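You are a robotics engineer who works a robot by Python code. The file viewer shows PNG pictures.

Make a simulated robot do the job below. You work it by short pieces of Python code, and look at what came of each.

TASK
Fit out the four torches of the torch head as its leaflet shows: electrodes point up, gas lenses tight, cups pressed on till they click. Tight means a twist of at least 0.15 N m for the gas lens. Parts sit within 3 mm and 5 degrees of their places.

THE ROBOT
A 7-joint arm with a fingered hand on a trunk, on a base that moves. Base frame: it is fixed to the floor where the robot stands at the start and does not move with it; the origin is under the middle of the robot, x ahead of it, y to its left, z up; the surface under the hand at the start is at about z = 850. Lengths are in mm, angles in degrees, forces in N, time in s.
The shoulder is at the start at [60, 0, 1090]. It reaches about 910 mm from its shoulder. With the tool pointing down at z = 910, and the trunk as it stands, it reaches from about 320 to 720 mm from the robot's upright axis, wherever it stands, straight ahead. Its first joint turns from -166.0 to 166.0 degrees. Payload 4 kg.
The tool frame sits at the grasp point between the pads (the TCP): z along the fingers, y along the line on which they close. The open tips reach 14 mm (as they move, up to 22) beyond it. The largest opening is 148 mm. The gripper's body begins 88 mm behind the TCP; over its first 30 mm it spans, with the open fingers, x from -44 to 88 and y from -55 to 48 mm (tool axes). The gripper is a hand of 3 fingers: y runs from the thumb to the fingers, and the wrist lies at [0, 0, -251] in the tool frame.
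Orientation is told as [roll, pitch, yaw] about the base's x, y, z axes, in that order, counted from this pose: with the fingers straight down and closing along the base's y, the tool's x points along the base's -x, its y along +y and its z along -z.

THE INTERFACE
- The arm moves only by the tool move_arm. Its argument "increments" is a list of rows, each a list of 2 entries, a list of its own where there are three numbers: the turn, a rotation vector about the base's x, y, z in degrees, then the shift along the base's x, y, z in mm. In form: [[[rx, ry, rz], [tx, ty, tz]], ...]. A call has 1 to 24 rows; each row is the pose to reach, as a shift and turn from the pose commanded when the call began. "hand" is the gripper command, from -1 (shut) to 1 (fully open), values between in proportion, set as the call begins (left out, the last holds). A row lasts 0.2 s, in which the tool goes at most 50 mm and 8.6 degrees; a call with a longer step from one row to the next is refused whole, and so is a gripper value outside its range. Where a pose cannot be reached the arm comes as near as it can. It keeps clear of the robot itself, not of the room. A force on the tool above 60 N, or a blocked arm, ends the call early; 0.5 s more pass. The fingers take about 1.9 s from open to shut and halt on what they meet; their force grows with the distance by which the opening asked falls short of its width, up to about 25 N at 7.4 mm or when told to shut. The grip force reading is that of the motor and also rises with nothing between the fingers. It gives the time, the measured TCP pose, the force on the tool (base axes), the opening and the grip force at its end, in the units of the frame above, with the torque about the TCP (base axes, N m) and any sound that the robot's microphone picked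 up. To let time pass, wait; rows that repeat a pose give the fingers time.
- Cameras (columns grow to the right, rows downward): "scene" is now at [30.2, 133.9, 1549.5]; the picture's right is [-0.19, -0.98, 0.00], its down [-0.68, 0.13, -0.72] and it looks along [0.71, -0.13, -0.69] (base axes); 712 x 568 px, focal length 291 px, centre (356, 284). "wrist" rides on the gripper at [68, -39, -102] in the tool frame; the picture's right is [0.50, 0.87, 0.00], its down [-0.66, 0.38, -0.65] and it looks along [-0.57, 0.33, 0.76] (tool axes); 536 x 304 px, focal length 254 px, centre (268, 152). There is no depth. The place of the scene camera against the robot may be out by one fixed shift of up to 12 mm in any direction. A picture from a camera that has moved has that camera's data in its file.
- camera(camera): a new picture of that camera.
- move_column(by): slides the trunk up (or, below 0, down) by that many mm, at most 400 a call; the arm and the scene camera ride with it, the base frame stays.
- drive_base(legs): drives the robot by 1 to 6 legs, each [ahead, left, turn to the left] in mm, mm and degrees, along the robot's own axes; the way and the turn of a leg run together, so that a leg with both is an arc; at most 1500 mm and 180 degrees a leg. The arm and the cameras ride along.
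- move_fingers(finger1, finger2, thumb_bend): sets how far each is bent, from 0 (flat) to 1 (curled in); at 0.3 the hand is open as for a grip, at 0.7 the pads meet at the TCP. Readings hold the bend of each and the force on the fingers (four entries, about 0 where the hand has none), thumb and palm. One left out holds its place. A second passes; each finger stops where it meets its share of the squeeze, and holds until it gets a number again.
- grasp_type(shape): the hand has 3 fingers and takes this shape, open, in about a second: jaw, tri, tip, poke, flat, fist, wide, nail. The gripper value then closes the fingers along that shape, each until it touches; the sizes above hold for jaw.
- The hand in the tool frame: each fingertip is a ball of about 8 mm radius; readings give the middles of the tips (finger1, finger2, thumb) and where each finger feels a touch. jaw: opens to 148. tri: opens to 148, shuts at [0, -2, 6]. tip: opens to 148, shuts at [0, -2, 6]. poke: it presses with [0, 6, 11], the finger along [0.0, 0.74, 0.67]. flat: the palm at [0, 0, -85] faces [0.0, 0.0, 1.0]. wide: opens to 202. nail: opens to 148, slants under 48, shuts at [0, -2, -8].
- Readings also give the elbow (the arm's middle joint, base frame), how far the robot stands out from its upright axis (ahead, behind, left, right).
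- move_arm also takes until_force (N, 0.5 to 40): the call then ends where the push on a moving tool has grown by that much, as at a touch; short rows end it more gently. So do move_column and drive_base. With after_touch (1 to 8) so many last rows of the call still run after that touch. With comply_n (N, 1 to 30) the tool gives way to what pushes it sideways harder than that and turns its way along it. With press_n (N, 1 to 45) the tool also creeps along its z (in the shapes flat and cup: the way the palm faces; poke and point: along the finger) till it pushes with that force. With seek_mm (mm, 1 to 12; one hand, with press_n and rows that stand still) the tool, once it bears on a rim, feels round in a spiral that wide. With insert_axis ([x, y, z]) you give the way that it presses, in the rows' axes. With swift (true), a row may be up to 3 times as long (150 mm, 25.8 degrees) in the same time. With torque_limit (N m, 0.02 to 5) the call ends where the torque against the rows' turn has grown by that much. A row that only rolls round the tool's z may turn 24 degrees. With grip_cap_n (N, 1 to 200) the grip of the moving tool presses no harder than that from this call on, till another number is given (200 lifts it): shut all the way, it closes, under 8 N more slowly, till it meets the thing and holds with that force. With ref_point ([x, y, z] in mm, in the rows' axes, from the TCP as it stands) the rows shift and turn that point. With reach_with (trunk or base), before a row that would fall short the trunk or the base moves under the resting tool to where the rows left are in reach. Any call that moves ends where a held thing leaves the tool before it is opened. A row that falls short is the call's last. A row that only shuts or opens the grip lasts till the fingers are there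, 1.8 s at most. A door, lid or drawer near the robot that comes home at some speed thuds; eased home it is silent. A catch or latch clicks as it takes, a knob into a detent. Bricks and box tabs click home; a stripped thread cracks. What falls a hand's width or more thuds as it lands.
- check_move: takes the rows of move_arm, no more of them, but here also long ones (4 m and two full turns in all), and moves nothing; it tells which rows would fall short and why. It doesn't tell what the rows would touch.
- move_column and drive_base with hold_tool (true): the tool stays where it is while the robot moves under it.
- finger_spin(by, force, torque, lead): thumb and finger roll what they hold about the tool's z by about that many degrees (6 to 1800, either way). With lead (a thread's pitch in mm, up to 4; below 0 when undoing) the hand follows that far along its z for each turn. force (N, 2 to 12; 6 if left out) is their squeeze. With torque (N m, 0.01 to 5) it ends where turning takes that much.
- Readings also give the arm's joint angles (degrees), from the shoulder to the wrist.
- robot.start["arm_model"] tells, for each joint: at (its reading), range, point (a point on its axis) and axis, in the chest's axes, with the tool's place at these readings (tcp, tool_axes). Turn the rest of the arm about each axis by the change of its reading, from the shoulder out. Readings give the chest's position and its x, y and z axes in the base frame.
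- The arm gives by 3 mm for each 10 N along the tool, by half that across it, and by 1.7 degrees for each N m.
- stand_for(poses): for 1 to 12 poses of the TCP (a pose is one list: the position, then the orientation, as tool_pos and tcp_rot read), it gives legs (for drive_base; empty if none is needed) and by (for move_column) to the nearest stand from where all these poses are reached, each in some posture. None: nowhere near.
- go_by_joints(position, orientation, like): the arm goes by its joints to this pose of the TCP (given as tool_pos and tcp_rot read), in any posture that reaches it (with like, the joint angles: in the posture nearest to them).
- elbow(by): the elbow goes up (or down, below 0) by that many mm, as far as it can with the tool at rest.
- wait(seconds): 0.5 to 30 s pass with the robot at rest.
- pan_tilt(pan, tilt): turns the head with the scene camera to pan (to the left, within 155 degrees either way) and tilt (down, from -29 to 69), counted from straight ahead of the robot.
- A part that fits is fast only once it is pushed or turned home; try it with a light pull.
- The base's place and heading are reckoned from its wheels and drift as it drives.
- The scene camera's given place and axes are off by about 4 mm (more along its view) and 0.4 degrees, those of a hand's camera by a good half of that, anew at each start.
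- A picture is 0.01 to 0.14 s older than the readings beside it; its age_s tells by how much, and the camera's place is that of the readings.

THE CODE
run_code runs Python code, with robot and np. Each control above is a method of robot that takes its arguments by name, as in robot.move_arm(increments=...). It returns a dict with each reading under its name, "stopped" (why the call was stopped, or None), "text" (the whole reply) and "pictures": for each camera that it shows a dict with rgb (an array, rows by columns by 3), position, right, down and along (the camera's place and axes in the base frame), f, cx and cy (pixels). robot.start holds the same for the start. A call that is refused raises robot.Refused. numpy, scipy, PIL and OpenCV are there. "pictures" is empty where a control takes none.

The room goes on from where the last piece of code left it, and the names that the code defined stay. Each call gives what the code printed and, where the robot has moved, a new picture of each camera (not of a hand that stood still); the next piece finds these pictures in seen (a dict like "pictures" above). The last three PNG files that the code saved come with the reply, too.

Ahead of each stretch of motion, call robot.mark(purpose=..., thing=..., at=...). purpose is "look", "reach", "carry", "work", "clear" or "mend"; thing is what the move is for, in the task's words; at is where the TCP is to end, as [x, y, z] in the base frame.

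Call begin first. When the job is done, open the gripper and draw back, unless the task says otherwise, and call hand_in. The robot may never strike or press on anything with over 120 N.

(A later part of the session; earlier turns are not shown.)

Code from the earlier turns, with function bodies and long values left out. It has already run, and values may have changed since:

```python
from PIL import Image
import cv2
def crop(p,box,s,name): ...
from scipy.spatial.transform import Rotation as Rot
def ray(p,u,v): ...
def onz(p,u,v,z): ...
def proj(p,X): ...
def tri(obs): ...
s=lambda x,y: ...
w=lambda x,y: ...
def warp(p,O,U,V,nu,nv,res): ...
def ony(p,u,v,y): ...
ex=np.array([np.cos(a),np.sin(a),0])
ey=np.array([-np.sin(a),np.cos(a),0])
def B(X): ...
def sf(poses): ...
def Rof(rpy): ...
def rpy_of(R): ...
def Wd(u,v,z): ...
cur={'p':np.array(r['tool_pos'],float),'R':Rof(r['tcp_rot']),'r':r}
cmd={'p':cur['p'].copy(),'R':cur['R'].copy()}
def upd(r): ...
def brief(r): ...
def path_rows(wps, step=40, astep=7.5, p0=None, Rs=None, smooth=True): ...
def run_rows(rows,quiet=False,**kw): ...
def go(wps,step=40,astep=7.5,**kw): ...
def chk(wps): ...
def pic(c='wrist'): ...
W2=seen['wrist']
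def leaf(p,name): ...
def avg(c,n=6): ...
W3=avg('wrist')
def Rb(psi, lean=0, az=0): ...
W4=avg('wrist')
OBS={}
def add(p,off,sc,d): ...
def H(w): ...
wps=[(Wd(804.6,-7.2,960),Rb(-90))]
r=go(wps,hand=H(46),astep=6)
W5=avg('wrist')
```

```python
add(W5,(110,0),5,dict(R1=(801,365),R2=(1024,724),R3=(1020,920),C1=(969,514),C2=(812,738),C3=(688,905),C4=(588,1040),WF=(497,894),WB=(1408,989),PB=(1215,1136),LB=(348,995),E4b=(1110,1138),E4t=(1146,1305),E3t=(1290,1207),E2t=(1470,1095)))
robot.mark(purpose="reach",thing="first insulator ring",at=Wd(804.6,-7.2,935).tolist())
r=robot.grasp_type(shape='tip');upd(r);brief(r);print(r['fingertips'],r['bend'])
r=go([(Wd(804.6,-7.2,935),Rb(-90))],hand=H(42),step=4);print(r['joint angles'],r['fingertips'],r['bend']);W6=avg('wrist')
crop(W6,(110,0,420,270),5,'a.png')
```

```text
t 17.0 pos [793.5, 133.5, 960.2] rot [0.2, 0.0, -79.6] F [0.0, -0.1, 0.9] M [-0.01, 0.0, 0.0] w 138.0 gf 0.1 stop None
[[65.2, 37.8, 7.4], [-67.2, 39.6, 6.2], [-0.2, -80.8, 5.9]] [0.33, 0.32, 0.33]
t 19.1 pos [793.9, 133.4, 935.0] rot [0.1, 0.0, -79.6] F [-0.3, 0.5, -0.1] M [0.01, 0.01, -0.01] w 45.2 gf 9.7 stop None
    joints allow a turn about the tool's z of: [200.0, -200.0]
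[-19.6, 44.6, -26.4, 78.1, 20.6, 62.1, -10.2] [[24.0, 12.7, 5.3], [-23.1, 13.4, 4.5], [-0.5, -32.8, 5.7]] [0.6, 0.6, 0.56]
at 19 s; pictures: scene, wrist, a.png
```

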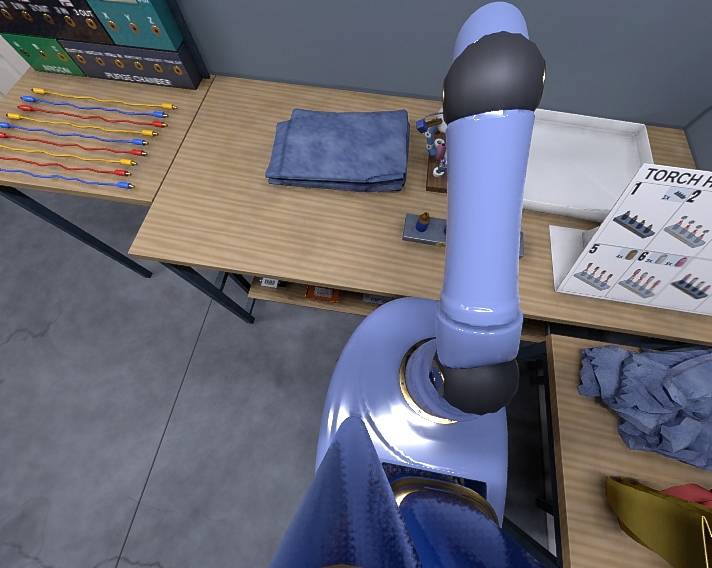

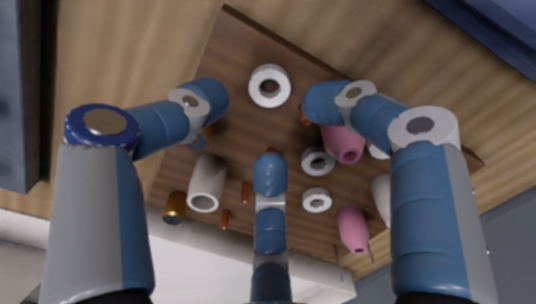

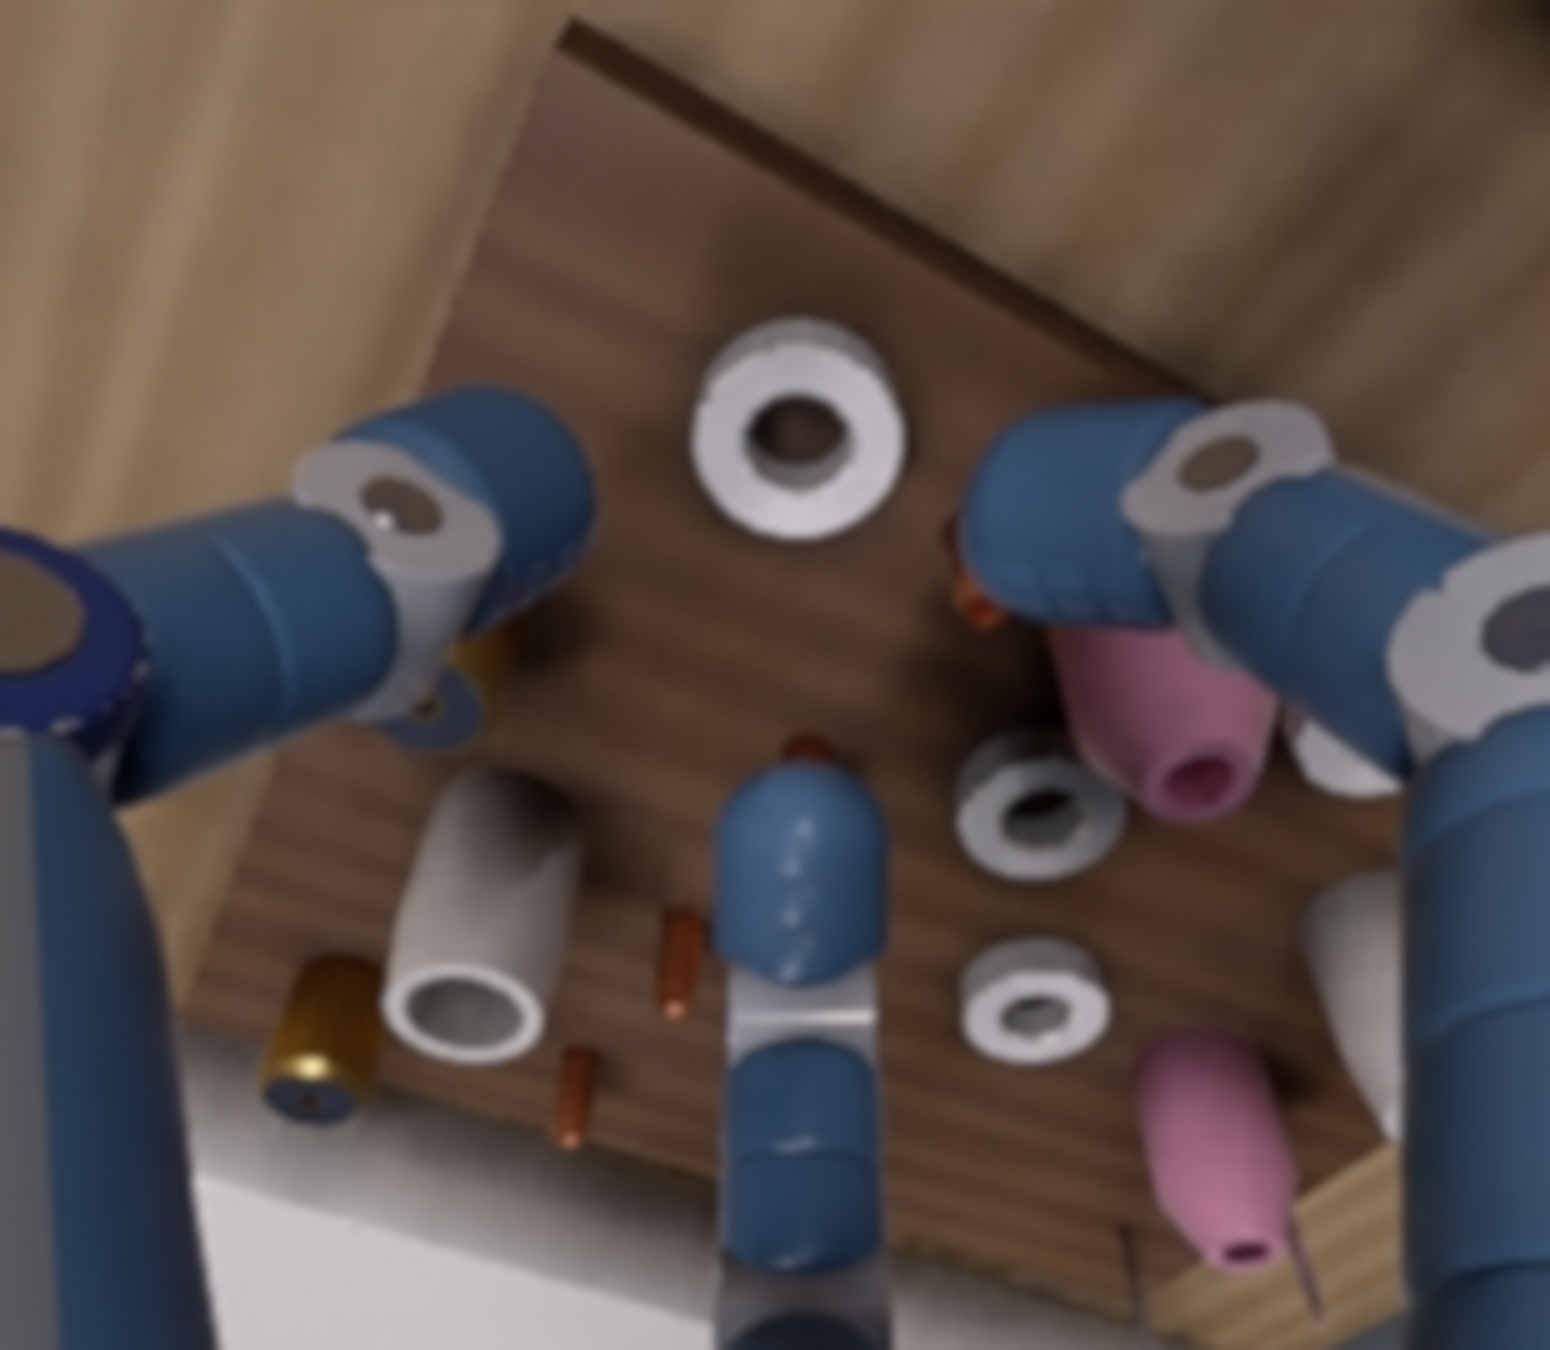

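```python
rr=robot.camera(camera='wrist');print(rr['text'])
add(W6,(110,0),5,dict(R1=(798,441),R2=(1042,815),R3=(1035,1015),C3=(674,1008),C4=(569,1138),WF=(464,1012),PF=(1200,780),PB=(1244,1251),LB=(309,1100),LA=(425,707),E4b=(1125,1226),E3t=(1323,1322),trFL=(557,44)))
from scipy.optimize import least_squares
def camR(p):
    M=np.array([p['right'],p['down'],p['along']]).T
    U,_,Vt=np.linalg.svd(M);return U@Vt
def corr(p,c,dp=None):
    # c: shift (3, camera axes), turn (3, deg), focal scale, k1
    R=camR(p);q=dict(p);pos=np.array(p['position'])+R@c[:3];R=R@Rot.from_rotvec(c[3:6],degrees=True).as_matrix()
    if dp is not None:
        D=Rot.from_rotvec(dp[3:],degrees=True).as_matrix()
        tcp=np.array(p['position'])+camR(p)@TCPc
        pos=tcp+D@(pos-tcp)+dp[:3];R=D@R
    q.update(position=pos,right=R[:,0],down=R[:,1],along=R[:,2],f=p['f']*(1+c[6]));return q
Rt=Rof(rr['tcp_rot']);pw=rr['pictures']['wrist']
CAMt=Rt.T@(pw['position']-np.array(rr['tool_pos']));RCt=Rt.T@camR(pw);TCPc=-RCt.T@CAMt
print(CAMt,RCt)
def BA(OBS,sp=0.3,sa=0.12,show=True):
    keys=[k for k,o in OBS.items() if len(o)>1];pics=[]
    for k in keys:
        for p,u,v in OBS[k]:
            if not any(p is q for q in pics): pics.append(p)
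    ix=lambda p:[i for i,q in enumerate(pics) if q is p][0]
    x0=np.concatenate([np.zeros(7+6*len(pics))]+[tri(OBS[k])[0] for k in keys]);n0=7+6*len(pics)
    def res(x):
        cs=[corr(p,x[:7],x[7+6*i:13+6*i]) for i,p in enumerate(pics)];e=[]
        for j,k in enumerate(keys):
            sg=1.0 if k[0]=='E' or k[:2]=='tr' else 0.35
            for p,u,v in OBS[k]: e+=list((proj(cs[ix(p)],x[n0+3*j:n0+3*j+3])-[u,v])/sg)
        e+=list(x[:3]/2.5)+list(x[3:6]/0.25)+[x[6]/0.002]
        for i in range(len(pics)): e+=list(x[7+6*i:10+6*i]/sp)+list(x[10+6*i:13+6*i]/sa)
        return np.array(e)
    s=least_squares(res,x0,loss='soft_l1');x=s.x;sd=np.sqrt(np.diag(np.linalg.inv(s.jac.T@s.jac)))
    if show:
        print('cam',x[:7],sd[:7],'rms',np.sqrt(np.mean(s.fun**2)))
        for i in range(len(pics)):print(x[7+6*i:13+6*i])
    X={k:x[n0+3*j:n0+3*j+3] for j,k in enumerate(keys)}
    if show:
        for j,k in enumerate(keys):print(k,B(X[k]),sd[n0+3*j:n0+3*j+3])
    return x[:7],X
CC,XX=BA(OBS)
```

```text
taken
Traceback (most recent call last):
  File "code18", line 16, in <module>
    Rt=Rof(rr['tcp_rot']);pw=rr['pictures']['wrist']
           ~~^^^^^^^^^^^
KeyError: 'tcp_rot'
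at 19 s; pictures: none, as the robot has not moved
```

```python
print(rr.keys())
Rt=cur['R'];pw=rr['pictures']['wrist']
CAMt=Rt.T@(pw['position']-cur['p']);RCt=Rt.T@camR(pw);TCPc=-RCt.T@CAMt
print(CAMt,RCt,pw['position'],r['pictures']['wrist']['position'],W6['position'])
def BA(OBS,sp=0.3,sa=0.12,show=True):
    keys=[k for k,o in OBS.items() if len(o)>1];pics=[]
    for k in keys:
        for p,u,v in OBS[k]:
            if not any(p is q for q in pics): pics.append(p)
    ix=lambda p:[i for i,q in enumerate(pics) if q is p][0]
    x0=np.concatenate([np.zeros(7+6*len(pics))]+[tri(OBS[k])[0] for k in keys]);n0=7+6*len(pics)
    def res(x):
        cs=[corr(p,x[:7],x[7+6*i:13+6*i]) for i,p in enumerate(pics)];e=[]
        for j,k in enumerate(keys):
            sg=1.0 if k[0]=='E' or k[:2]=='tr' else 0.35
            for p,u,v in OBS[k]: e+=list((proj(cs[ix(p)],x[n0+3*j:n0+3*j+3])-[u,v])/sg)
        e+=list(x[:3]/2.5)+list(x[3:6]/0.25)+[x[6]/0.002]
        for i in range(len(pics)): e+=list(x[7+6*i:10+6*i]/sp)+list(x[10+6*i:13+6*i]/sa)
        return np.array(e)
    s=least_squares(res,x0,loss='soft_l1');x=s.x;sd=np.sqrt(np.diag(np.linalg.inv(s.jac.T@s.jac)))
    if show:
        print('cam',x[:7],sd[:7],'rms',np.sqrt(np.mean(s.fun**2)))
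        for i in range(len(pics)):print(x[7+6*i:13+6*i])
    X={k:x[n0+3*j:n0+3*j+3] for j,k in enumerate(keys)}
    if show:
        for j,k in enumerate(keys):print(k,B(X[k]),sd[n0+3*j:n0+3*j+3])
    return x[:7],X
CC,XX=BA(OBS)
```

```text
dict_keys(['stopped', 'text', 'taken', 'pictures'])
Traceback (most recent call last):
  File "code19", line 5, in <module>
    print(CAMt,RCt,pw['position'],r['pictures']['wrist']['position'],W6['position'])
                                  ~~~~~~~~~~~~~^^^^^^^^^
KeyError: 'wrist'
at 19 s; pictures: none, as the robot has not moved
```

```python
print(CAMt,RCt,pw['position'],W6['position'])
def BA(OBS,sp=0.3,sa=0.12,show=True):
    keys=[k for k,o in OBS.items() if len(o)>1];pics=[]
    for k in keys:
        for p,u,v in OBS[k]:
            if not any(p is q for q in pics): pics.append(p)
    ix=lambda p:[i for i,q in enumerate(pics) if q is p][0]
    x0=np.concatenate([np.zeros(7+6*len(pics))]+[tri(OBS[k])[0] for k in keys]);n0=7+6*len(pics)
    def res(x):
        cs=[corr(p,x[:7],x[7+6*i:13+6*i]) for i,p in enumerate(pics)];e=[]
        for j,k in enumerate(keys):
            sg=1.0 if k[0]=='E' or k[:2]=='tr' else 0.35
            for p,u,v in OBS[k]: e+=list((proj(cs[ix(p)],x[n0+3*j:n0+3*j+3])-[u,v])/sg)
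        e+=list(x[:3]/2.5)+list(x[3:6]/0.25)+[x[6]/0.002]
        for i in range(len(pics)): e+=list(x[7+6*i:10+6*i]/sp)+list(x[10+6*i:13+6*i]/sa)
        return np.array(e)
    s=least_squares(res,x0,loss='soft_l1');x=s.x;sd=np.sqrt(np.diag(np.linalg.inv(s.jac.T@s.jac)))
    if show:
        print('cam',x[:7],sd[:7],'rms',np.sqrt(np.mean(s.fun**2)))
        for i in range(len(pics)):print(x[7+6*i:13+6*i])
    X={k:x[n0+3*j:n0+3*j+3] for j,k in enumerate(keys)}
    if show:
        for j,k in enumerate(keys):print(k,B(X[k]),sd[n0+3*j:n0+3*j+3])
    return x[:7],X
CC,XX=BA(OBS)
```

```text
[  68.4   -37.9  -101.97] [[ 0.5  -0.66 -0.57]
 [ 0.87  0.38  0.33]
 [ 0.   -0.65  0.76]] [ 744.1  193.8 1036.9] [ 744.1  193.8 1036.9]
cam [-1.17  2.85  1.92  0.02 -0.23  0.3  -0.  ] [1.17 2.77 3.02 0.14 0.21 0.21 0.  ] rms 0.5203972469098752
[ 0.01 -0.05 -0.02 -0.04  0.   -0.07]
[-0.09 -0.07  0.03 -0.05 -0.04 -0.02]
[ 0.3   0.31 -0.25  0.08  0.08  0.12]
[ 0.   -0.25 -0.04  0.03 -0.01 -0.03]
[-0.15  0.1   0.32 -0.07 -0.07 -0.03]
R1 [807.82  -9.51 880.57] [0.89 0.82 4.09]
R2 [879.05 -48.91 880.29] [0.94 0.82 4.1 ]
R3 [911.21 -93.27 880.3 ] [1.05 0.91 4.11]
R4 [916.75  -4.59 878.04] [2.55 1.31 5.  ]
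LA [778.   -61.53 899.73] [0.76 0.74 4.03]
LB [ 790.94 -162.84  899.91] [0.66 0.75 4.03]
LC [ 895.5  -167.76  899.2 ] [1.2  0.91 4.15]
LD [967.86   5.27 896.22] [3.04 1.49 4.68]
WF [ 802.56 -104.08  914.45] [0.68 0.74 4.03]
WB [957.65 -44.66 914.3 ] [1.38 0.98 4.11]
PF [868.08  -9.79 915.15] [1.02 0.84 4.07]
PB [959.54 -98.51 914.78] [1.31 1.01 4.08]
T1 [624.78  21.41 932.01] [1.14 1.49 4.34]
T2 [624.02 -50.3  931.77] [0.95 1.03 4.24]
trFL [760.62  15.62 871.17] [1.12 1.07 4.38]
trFR [ 763.54 -191.89  871.08] [1.31 1.3  4.42]
trBR [1020.71 -188.06  871.07] [4.87 1.8  5.23]
trBL [1020.26   20.8   869.3 ] [9.43 4.19 9.12]
E4t [ 990.68 -158.56  918.19] [2.73 1.53 4.4 ]
E3t [ 989.93 -109.1   916.96] [2.85 1.66 4.35]
E2t [990.03 -59.84 916.77] [3.1  1.32 4.54]
E1t [983.2  -10.89 921.64] [5.31 2.18 5.39]
E4b [ 991.44 -158.95  871.92] [2.42 1.54 4.41]
C1 [839.28 -12.66 892.48] [0.97 0.82 4.12]
C4 [ 842.36 -161.93  892.22] [0.74 0.83 4.06]
C2 [840.75 -62.4  893.08] [0.91 0.81 4.15]
C3 [ 841.56 -112.3   892.59] [0.83 0.91 4.11]
at 19 s; pictures: none, as the robot has not moved
```

```python
def tcam(c):
    R=RCt@Rot.from_rotvec(c[3:6],degrees=True).as_matrix()
    return dict(position=np.array([68.0,-39.2,-102.0])+RCt@c[:3],right=R[:,0],down=R[:,1],along=R[:,2],f=253.6,cx=268,cy=152)
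TC=tcam(CC)
def onplane(p,u,v,n,d0):
    o,d=ray(p,u,v);n=np.array(n);return o+d*(d0-o@n)/(d@n)
for nm,(u,v),hw in [('thumb dip',(110+402/5,505/5),8),('thumb pip',(103,121),10)]:
    print(nm,onplane(TC,u,v,[1,0,0],hw))
n1=np.array([0.5,-0.866,0]);r1=np.array([0.866,0.5,0])
for nm,(u,v),hw in [('f1 dip',(110+1217/5,464/5),8),('f1 pip',(420,125),10)]:
    X=onplane(TC,u,v,n1,hw);print(nm,X@r1,X[2])
def show(p,box,sc,name,curves=(),pts=()):
    im=np.array(Image.fromarray(np.clip(np.asarray(p['rgb']),0,255).astype(np.uint8)).crop(box).resize(((box[2]-box[0])*sc,(box[3]-box[1])*sc),Image.BICUBIC))
    for cam,C,col in curves:
        q=np.array([(proj(cam,X)-box[:2])*sc-0.5 for X in C])
        cv2.polylines(im,[np.round(q*16).astype(np.int32)],False,col,1,cv2.LINE_AA,4)
    for cam,X,col in pts:
        q=(proj(cam,X)-box[:2])*sc-0.5;cv2.drawMarker(im,(int(round(q[0])),int(round(q[1]))),col,cv2.MARKER_CROSS,10,1)
    if name: Image.fromarray(im).save(name)
    return im
def circ(c,rad,n=(0,0,1),N=48):
    n=np.array(n,float);n/=np.linalg.norm(n);a=np.cross(n,[1,0,0] if abs(n[0])<.9 else [0,1,0]);a/=np.linalg.norm(a);b=np.cross(n,a)
    t=np.linspace(0,2*np.pi,N+1);return np.array(c)+rad*(np.cos(t)[:,None]*a+np.sin(t)[:,None]*b)
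def ball(cam,c,rad=8): return circ(c,rad,np.array(c)-cam['position'])
c6=corr(W6,CC);G=(0,255,0);Y=(255,255,0)
show(W6,(170,40,370,220),7,'a.png',[(c6,circ(XX['R1'],14.5),G),(c6,circ(XX['R1'],7),G),(c6,circ(XX['R1']-[0,0,9],14.5),Y)]+[(TC,ball(TC,t),Y) for t in cur['r']['fingertips']]+[(c6,circ(XX['WF'],11.5),G),(c6,circ(XX['WF']-[0,0,43],13),Y),(c6,circ(XX['C3'],3),G)])
c3=corr(W3,CC)
cv=[]
for k in('T1','T2'): cv+=[(c3,circ(XX[k],6),G),(c3,circ(XX[k],3.5),G),(c3,circ(XX[k]-[0,0,22],14),Y),(c3,circ(XX[k]-[0,0,22],6.5),Y),(c3,circ(XX[k]-[0,0,62],14),Y)]
show(W3,(270,40,430,120),9,'b.png',cv)
```

```text
thumb dip [  8.   -40.24 -16.91]
thumb pip [ 10.   -57.88 -46.08]
f1 dip 41.518643947813345 -12.296220713547797
f1 pip 52.47640039096585 -44.74372025484106
at 19 s; pictures: a.png, b.png
```

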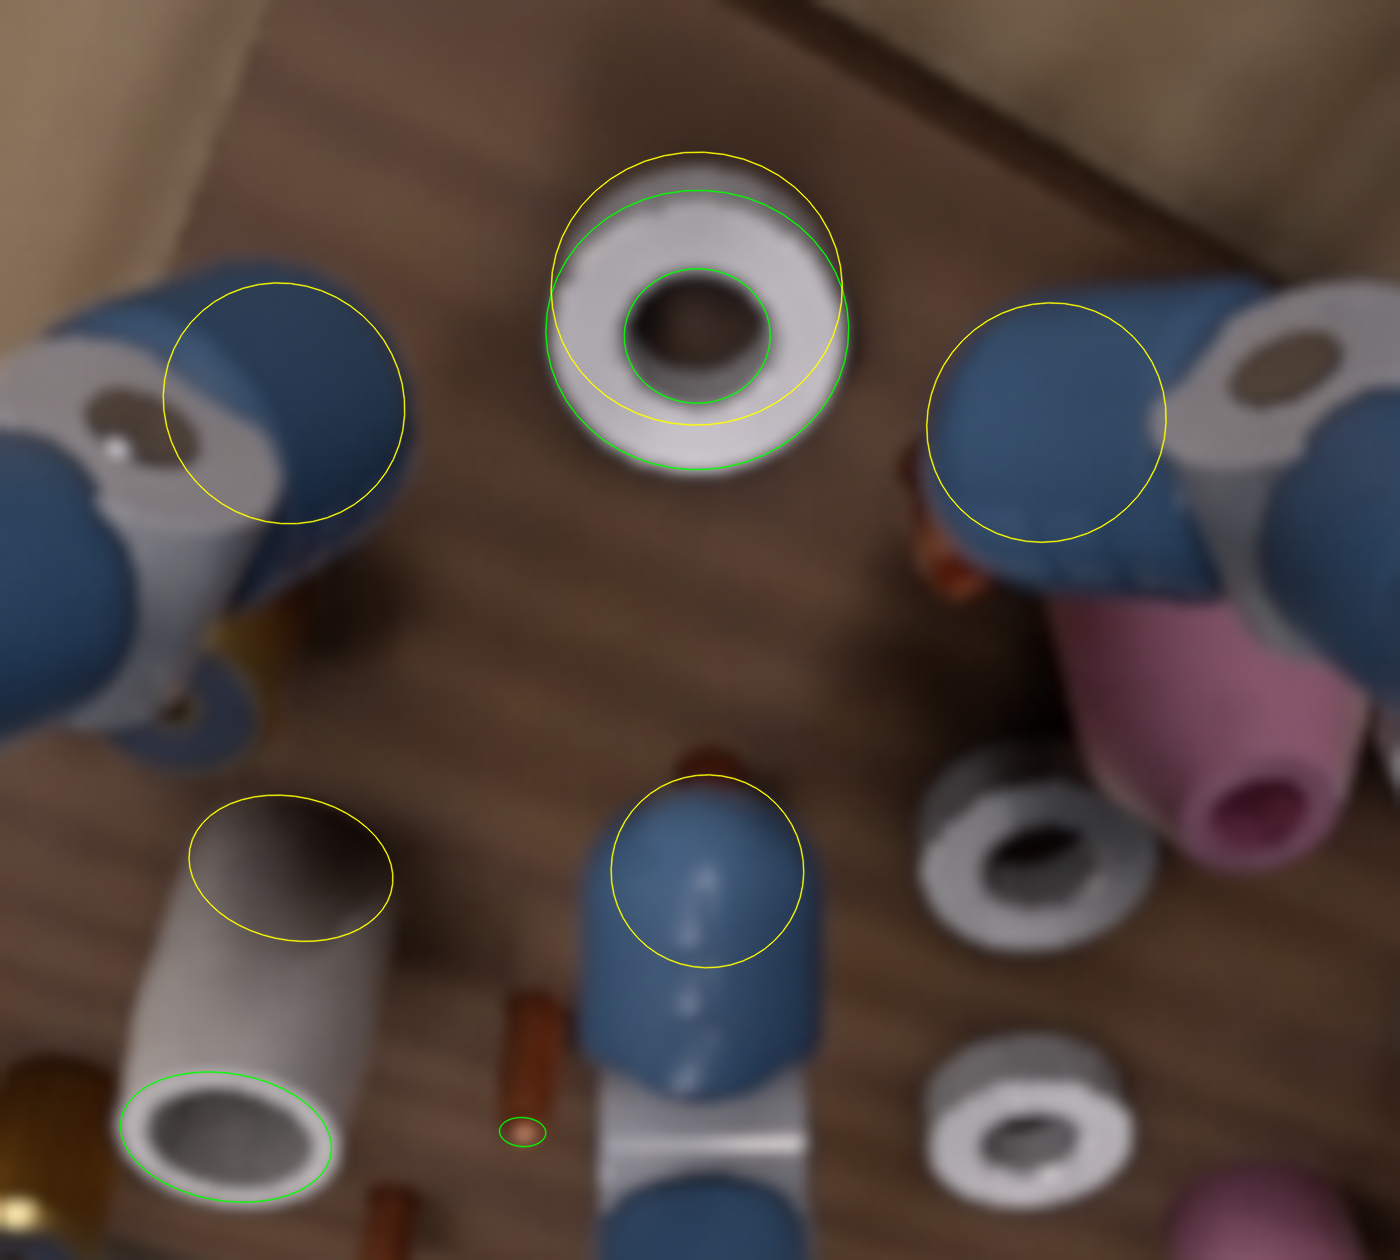

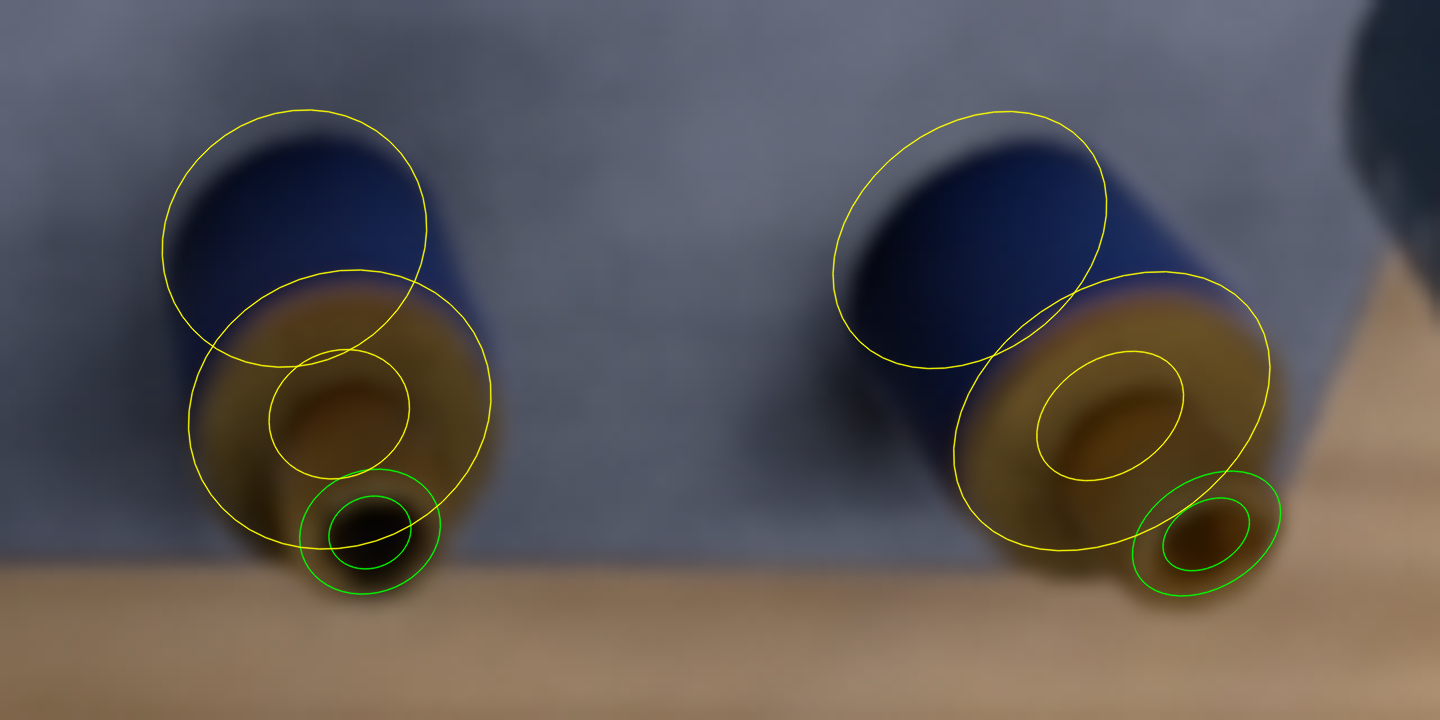

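```python
ZT=870.5
DIM={'R':(14,10),'L':(10,29),'W':(13.5,44),'P':(13.5,44),'C':(3.2,22),'E':(1.3,48)}
TRAY={k:B(XX[k])[:2] for k in ['R1','R2','R3','R4','LA','LB','LC','LD','WF','WB','PF','PB','C1','C2','C3','C4']}
TRAY.update(E1=np.array([989.,-10]),E2=np.array([990.,-59.8]),E3=np.array([990.5,-109.3]),E4=np.array([991.3,-158.9]))
def hand_pts(w):
    Rt=w/2+8;out=[]
    for ang in (30,150,270):
        d=np.array([np.cos(np.radians(ang)),np.sin(np.radians(ang)),0]);c=np.array([0,-2.5,0])
        k=(42-w)/2
        J=[c+d*Rt+[0,0,5.5],c+d*(Rt+14+.1*k)+[0,0,-14],c+d*(Rt+27+.4*k)+[0,0,-45],c+d*42+[0,0,-90]];rad=[8.5,10.5,12,13]
        for i in range(3):
            for t in np.linspace(0,1,7): out.append([*(J[i]+(J[i+1]-J[i])*t),rad[i]+(rad[i+1]-rad[i])*t])
    return np.array(out)
def clearance(p,R,w,skip=(),detail=False):
    hp=hand_pts(w);X=hp[:,:3]@R.T+p;Xb=np.c_[X@ex,X@ey,X[:,2]];best=(1e9,None)
    for k,c in TRAY.items():
        if k in skip: continue
        rad,h=DIM[k[0]];dr=np.linalg.norm(Xb[:,:2]-c,axis=1)-rad;dz=Xb[:,2]-(ZT+h)
        d=np.where(dz>0,np.hypot(np.maximum(dr,0),dz),dr)-hp[:,3]
        if d.min()<best[0]: best=(round(float(d.min()),1),k)
    return best
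GC=np.array([0,-2.5,5.5])
def tcp_for(c,R,gc=None): return np.array(c)-R@(GC if gc is None else gc)
def scan(k,zc,w,skip,lean=0,az=0,psis=range(-180,31,10)):
    o=[]
    for psi in psis:
        R=Rb(psi,lean,az);p=tcp_for(Wd(*TRAY[k],zc),R)
        o.append((psi,*min(clearance(p+[0,0,dz],R,w,list(skip)+[k]) for dz in (0,10,20,30))))
    print(k,' '.join(f'{a}:{b}{c}' for a,b,c in o))
done=[]
for k in ['R1','R2','R4','R3']:
    scan(k,ZT+8.5,36,done);done.append(k)
```

```text
R1 -180:0.8C1 -170:-4.6C1 -160:-9.9C1 -150:-11.7PF -140:-8.6PF -130:-1.9PF -120:6.0PF -110:11.3C1 -100:11.5C2 -90:9.2C2 -80:10.2C2 -70:5.9C1 -60:0.8C1 -50:-4.6C1 -40:-9.9C1 -30:-11.7PF -20:-8.6PF -10:-1.9PF 0:6.0PF 10:11.3C1 20:11.5C2 30:9.2C2
R2 -180:-13.0PF -170:-20.0PF -160:-20.9PF -150:-13.9PF -140:-6.9PF -130:-0.3PF -120:4.4C1 -110:5.1R4 -100:4.0R3 -90:0.5C2 -80:-5.5C2 -70:-7.9C2 -60:-13.0PF -50:-20.0PF -40:-20.9PF -30:-13.9PF -20:-6.9PF -10:-0.3PF 0:4.4C1 10:5.1R4 20:4.0R3 30:0.5C2
R4 -180:-8.3WB -170:-0.6WB -160:-0.4LD -150:-5.9LD -140:-8.7LD -130:-6.7LD -120:-1.5LD -110:-3.0PF -100:-11.2PF -90:-19.4PF -80:-21.1PF -70:-14.0WB -60:-8.3WB -50:-0.6WB -40:-0.4LD -30:-5.9LD -20:-8.7LD -10:-6.7LD 0:-1.5LD 10:-3.0PF 20:-11.2PF 30:-19.4PF
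R3 -180:-4.9PB -170:-13.1PB -160:-21.3PB -150:-19.4PB -140:-11.2PB -130:-3.0PB -120:0.1WB -110:-4.5WB -100:-5.0WB -90:-1.5WB -80:5.2WB -70:2.9PB -60:-4.9PB -50:-13.1PB -40:-21.3PB -30:-19.4PB -20:-11.2PB -10:-3.0PB 0:0.1WB 10:-4.5WB 20:-5.0WB 30:-1.5WB
at 19 s; pictures: none, as the robot has not moved
```

```python
def tips(r=None):
    T=np.array((r or cur['r'])['fingertips']);A=2*(T[1:,:2]-T[0,:2]);b=(T[1:,:2]**2).sum(1)-(T[0,:2]**2).sum()
    c=np.linalg.solve(A,b);return np.r_[c,T[:,2].mean()],np.linalg.norm(T[0,:2]-c)-8
def st():
    r=cur['r'];c,rad=tips();print('  bench',B(cur['p']),'cmd',B(cmd['p']),'tips',r['fingertips'],'centre',c,'dia %.1f'%(2*rad),'ff',r['finger forces'],'J',r['joint angles'])
R=Rb(-105);p=tcp_for(Wd(*TRAY['R1'],ZT+8),R)
robot.mark(purpose="reach",thing="first insulator ring",at=p.tolist())
r=go([(p+[0,0,28],R),(p+[0,0,9],R)],hand=H(37),step=12,astep=5);st();W7=avg('wrist',4)
c7=corr(W7,CC)
show(W7,(170,50,370,220),7,'a.png',[(c7,circ(XX['R1'],14),G),(c7,circ(XX['R1'],6.7),G)]+[(TC,ball(TC,t),Y) for t in cur['r']['fingertips']]);
```

```text
t 20.8 pos [800.2, 132.0, 894.4] rot [0.0, -0.2, -94.9] F [-0.1, -0.9, -0.3] M [0.02, 0.0, 0.01] w 35.8 gf 0.1 stop None
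    joints allow a turn about the tool's z of: [190.0, -220.0]
  bench [810.96  -8.96 894.4 ] cmd [810.24 -10.16 893.  ] tips [[21.8, 12.9, 5.5], [-22.1, 12.3, 5.8], [0.1, -27.0, 6.1]] centre [ 0.04 -1.12  5.8 ] dia 35.8 ff [0.0, 0.1, 0.0, 0.0, 0.1, 0.0] J [-20.0, 49.4, -27.9, 77.9, 24.5, 58.8, 2.5]
at 21 s; pictures: scene, wrist, a.png
```

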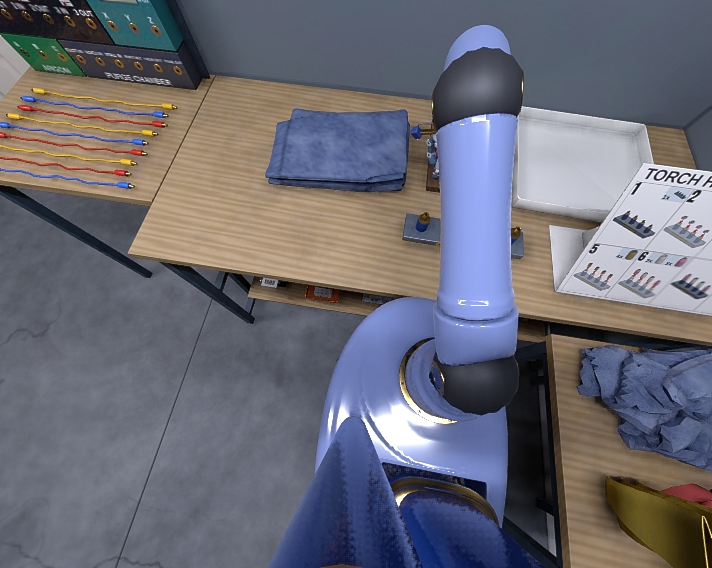

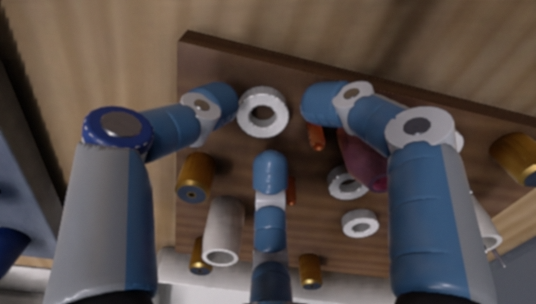

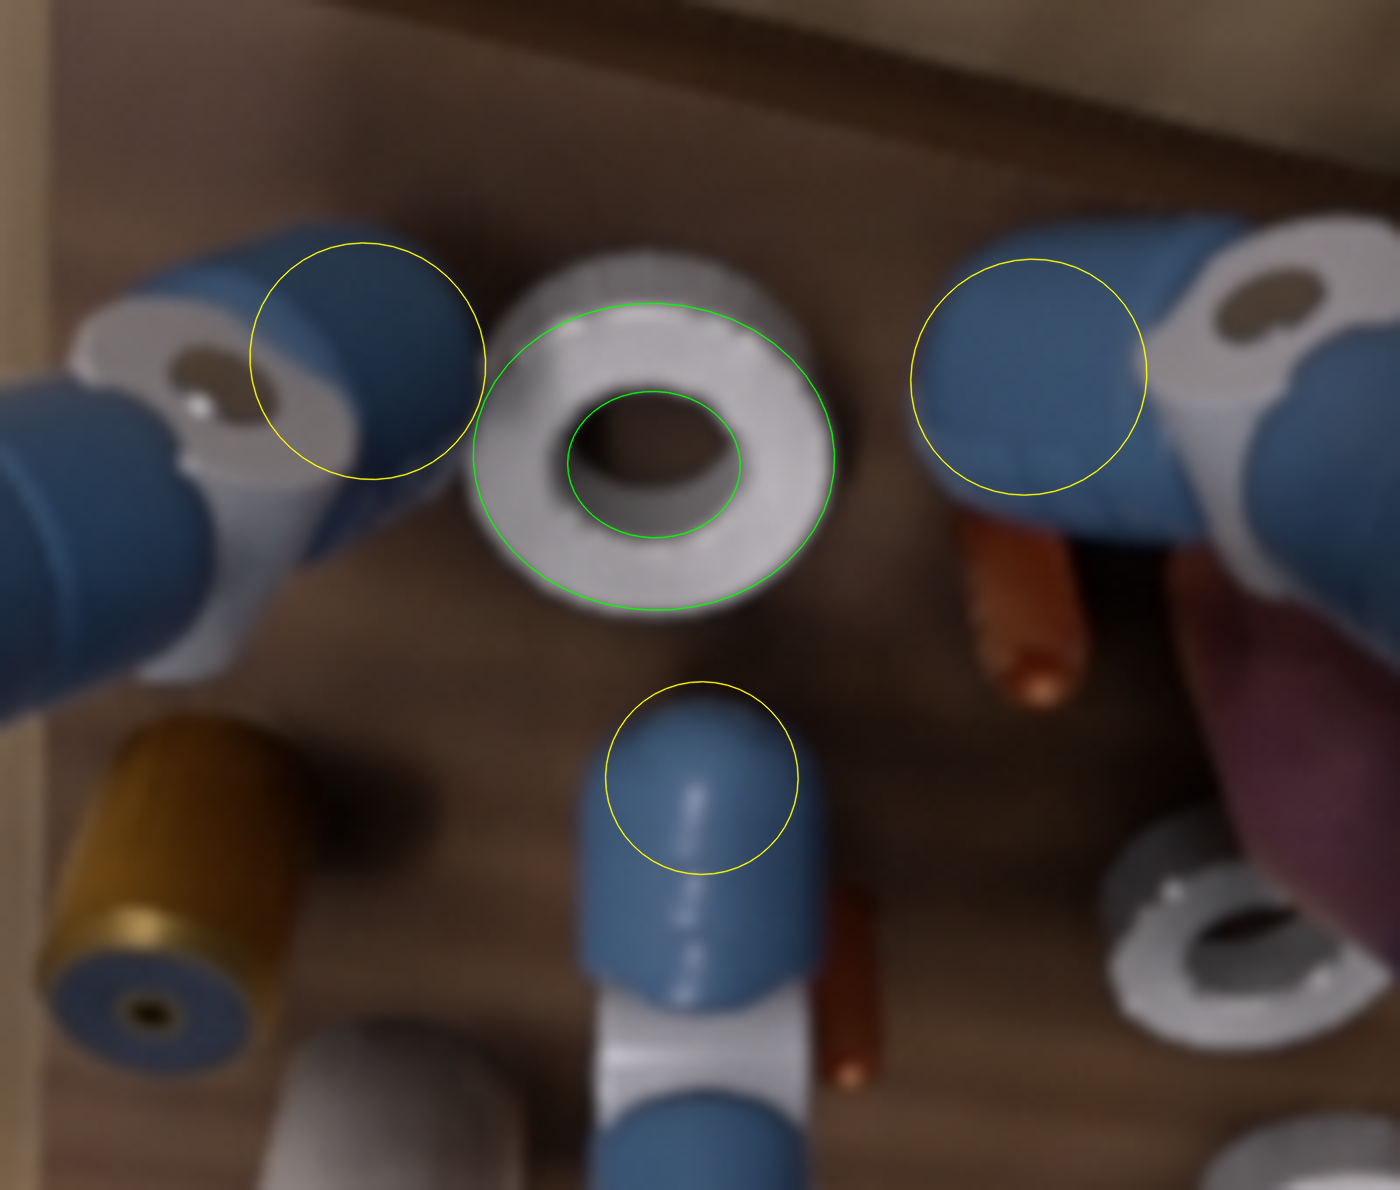

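```python
add(W7,(170,50),7,dict(R1=(650,466),C1=(1041,681),LA=(150,1014),C2=(850,1068)))
CC,XX=BA(OBS,show=False);TC=tcam(CC);print(CC,B(XX['R1']))
q=onz(TC,170+650/7,50+466/7,cur['p'][2]-XX['R1'][2]);print('ring in tool',q)
d=cur['R']@np.r_[(q-tips()[0])[:2],0];print(B(d))
robot.mark(purpose="reach",thing="first insulator ring",at=(cmd['p']+d+[0,0,-9]).tolist())
rows=[[[0,0,0],(d+[0,0,-1]).tolist()],[[0,0,0],(d+[0,0,-4]).tolist()]]+[[[0,0,0],(d+[0,0,-4-1.0*k]).tolist()] for k in range(1,12)]
r=run_rows(rows,until_force=2.5);st();W8=avg('wrist',4)
c8=corr(W8,CC)
show(W8,(170,50,370,220),7,'a.png',[(c8,circ(XX['R1'],14),G),(c8,circ(XX['R1'],6.7),G)]+[(TC,ball(TC,t),Y) for t in cur['r']['fingertips']]);
```

```text
[-0.97  2.62  1.73 -0.03 -0.2   0.3  -0.  ] [807.82  -9.14 880.8 ]
ring in tool [-1.69 -3.72 13.6 ]
[-2.96 -1.    0.01]
t 23.1 pos [796.5, 130.3, 885.3] rot [-0.1, -0.3, -94.9] F [0.2, 0.9, 0.8] M [-0.02, 0.03, 0.0] w 37.0 gf 0.1 stop stopped in row 9: the force on the tool changed by as much as was asked; the commanded pose now lies on the row's line, as far along as the tool got
    touch: [-, -, [1.5, -29.3, 14.9]]
    joints allow a turn about the tool's z of: [190.0, -220.0]
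    stopped in row 9: the force on the tool changed by as much as was asked; the commanded pose now lies on the row's line, as far along as the tool got
  bench [807.03  -9.99 885.3 ] cmd [807.03  -9.99 885.3 ] tips [[21.8, 12.9, 5.5], [-23.1, 14.4, 6.6], [0.1, -27.0, 6.1]] centre [-1.12 -0.48  6.07] dia 37.1 ff [0.0, 0.1, 0.0, 0.1, 0.8, 0.0] J [-19.8, 49.7, -27.6, 79.0, 24.6, 57.5, 2.1]
at 23 s; pictures: scene, wrist, a.png
```

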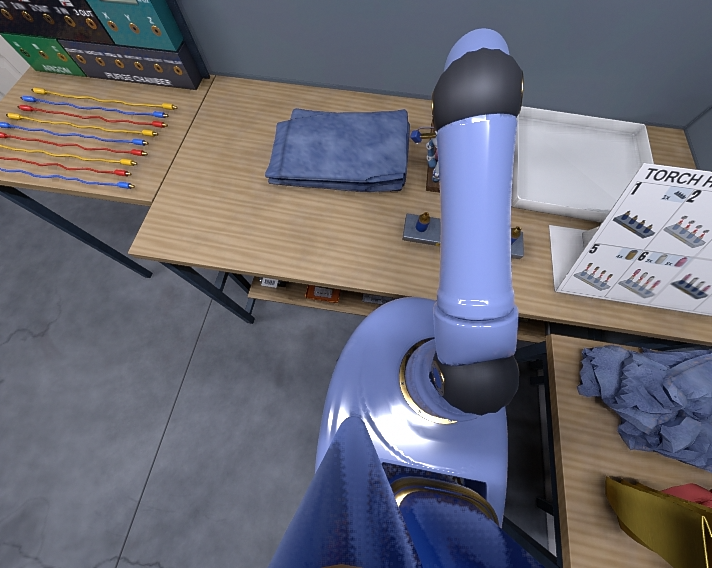

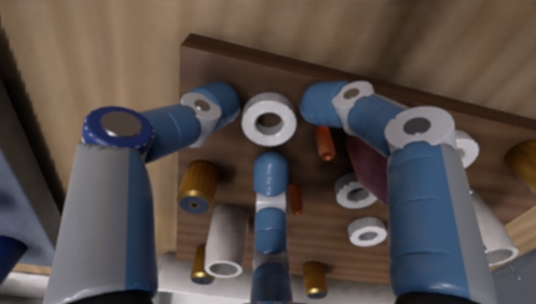

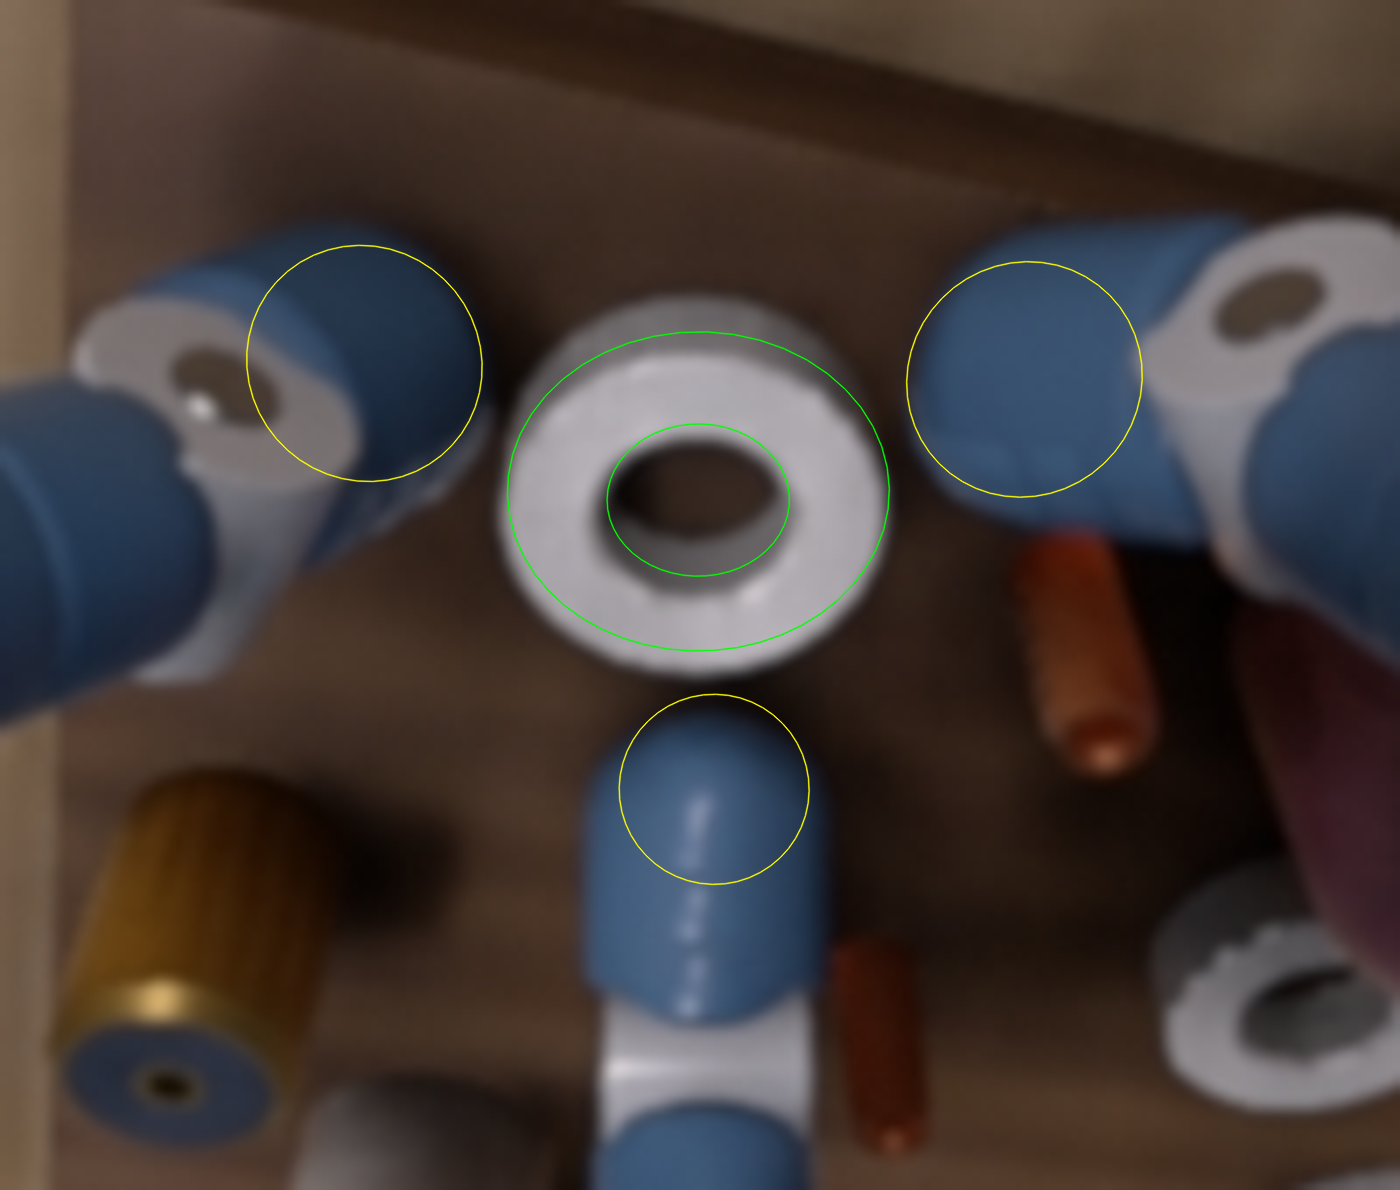

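```python
Z=[[0,0,0],[0,0,0]]
robot.mark(purpose="reach",thing="first insulator ring",at=cur['p'].tolist())
r=run_rows([Z],hand=-1,grip_cap_n=8);st();W9=avg('wrist',3)
robot.mark(purpose="carry",thing="first insulator ring",at=(cur['p']+[0,0,40]).tolist())
r=run_rows([[[0,0,0],[0,0,z]] for z in (4,12,24,40)]);st();W10=avg('wrist',3)
Image.fromarray(np.hstack([show(p,(190,60,350,200),5,None) for p in (W9,W10)])).save('a.png')
```

```text
t 23.9 pos [796.9, 129.3, 885.2] rot [-0.1, -0.2, -94.9] F [-0.3, -0.7, 3.2] M [-0.06, 0.07, 0.01] w 18.9 gf 3.6 stop None
    mean force: [-0.66, 0.69, 1.45]
    touch: [[12.5, 6.6, 7.4], [-11.3, 9.5, 7.2], [1.2, -16.3, 11.7]]
    joints allow a turn about the tool's z of: [190.0, -220.0]
  bench [807.25 -11.04 885.2 ] cmd [807.03  -9.99 885.3 ] tips [[18.2, 11.0, 6.6], [-18.2, 9.5, 6.5], [0.2, -17.5, 6.7]] centre [0.33 2.36 6.6 ] dia 23.7 ff [1.7, 1.2, 0.0, 0.0, 4.2, 0.0] J [-19.8, 49.7, -27.6, 78.9, 24.6, 57.6, 2.1]
t 25.7 pos [797.8, 131.2, 925.2] rot [0.0, -0.2, -94.9] F [-0.2, 0.0, 0.4] M [0.03, -0.01, 0.03] w 22.4 gf 7.7 stop None
    touch: [[12.8, 6.8, 7.3], [-10.6, 8.1, 6.0], [1.1, -11.8, 6.2]]
    joints allow a turn about the tool's z of: [190.0, -220.0]
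  bench [808.46  -9.33 925.2 ] cmd [807.03  -9.99 925.3 ] tips [[17.2, 9.5, 4.6], [-16.1, 10.5, 4.9], [0.2, -16.9, 5.7]] centre [0.3  1.71 5.07] dia 21.2 ff [6.7, 5.7, 0.0, 0.0, 6.6, 0.1] J [-20.2, 46.3, -28.5, 77.6, 22.9, 61.9, 3.2]
at 26 s; pictures: scene, wrist, a.png
```

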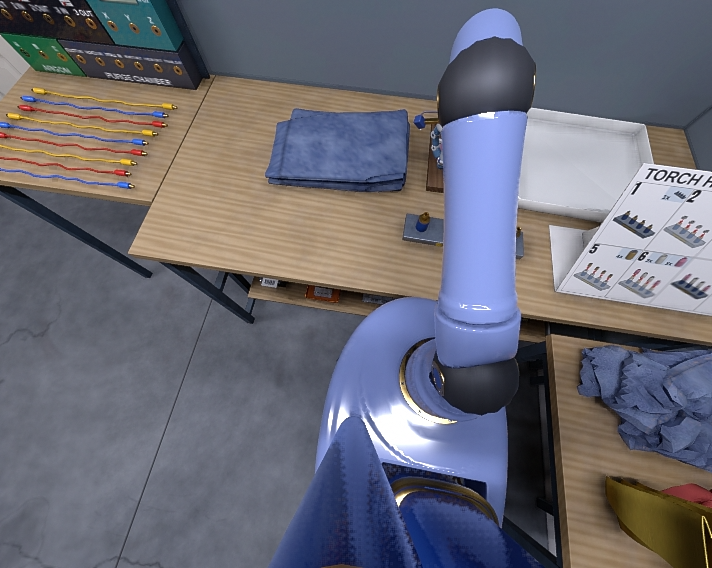

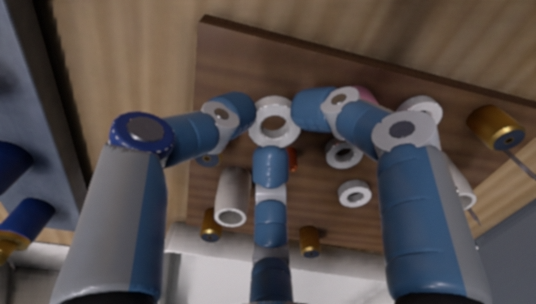

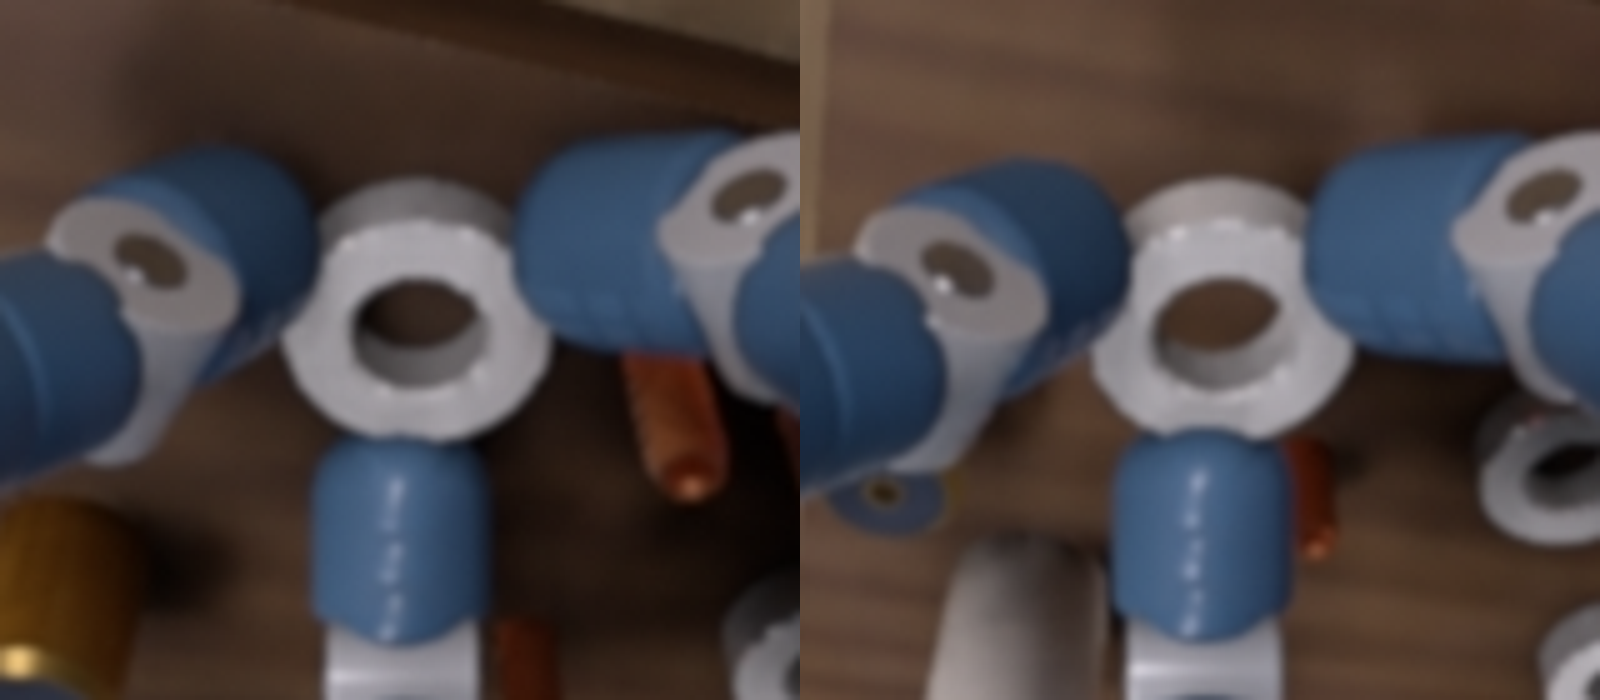

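```python
R=Rb(-200);p=Wd(624.5,21.4,992)
wps=[(Wd(790,-8,965),Rb(-112)),(p,R)]
robot.mark(purpose="carry",thing="first insulator ring",at=p.tolist())
r=go(wps,astep=7.6);st();W11=avg('wrist',4)
show(W11,(0,0,536,304),3,'a.png');
```

```text
t 29.2 pos [611.3, 129.0, 991.3] rot [0.2, 0.1, 170.0] F [-0.2, -0.5, 0.4] M [-0.02, 0.04, -0.01] w 22.6 gf 5.7 stop None
    touch: [[13.0, 8.3, 7.1], [-11.0, 7.8, 6.0], [1.7, -11.0, 5.9]]
    joints allow a turn about the tool's z of: [110.0, -290.0]
  bench [624.41  20.89 991.3 ] cmd [624.5  21.4 992. ] tips [[17.5, 9.9, 4.7], [-16.7, 10.2, 4.3], [0.2, -16.9, 5.7]] centre [0.33 2.   4.9 ] dia 21.8 ff [4.9, 4.2, 0.0, 0.0, 4.5, 0.1] J [-62.5, 19.4, -62.0, 117.7, 20.9, 54.7, 99.6]
at 29 s; pictures: scene, wrist, a.png
```

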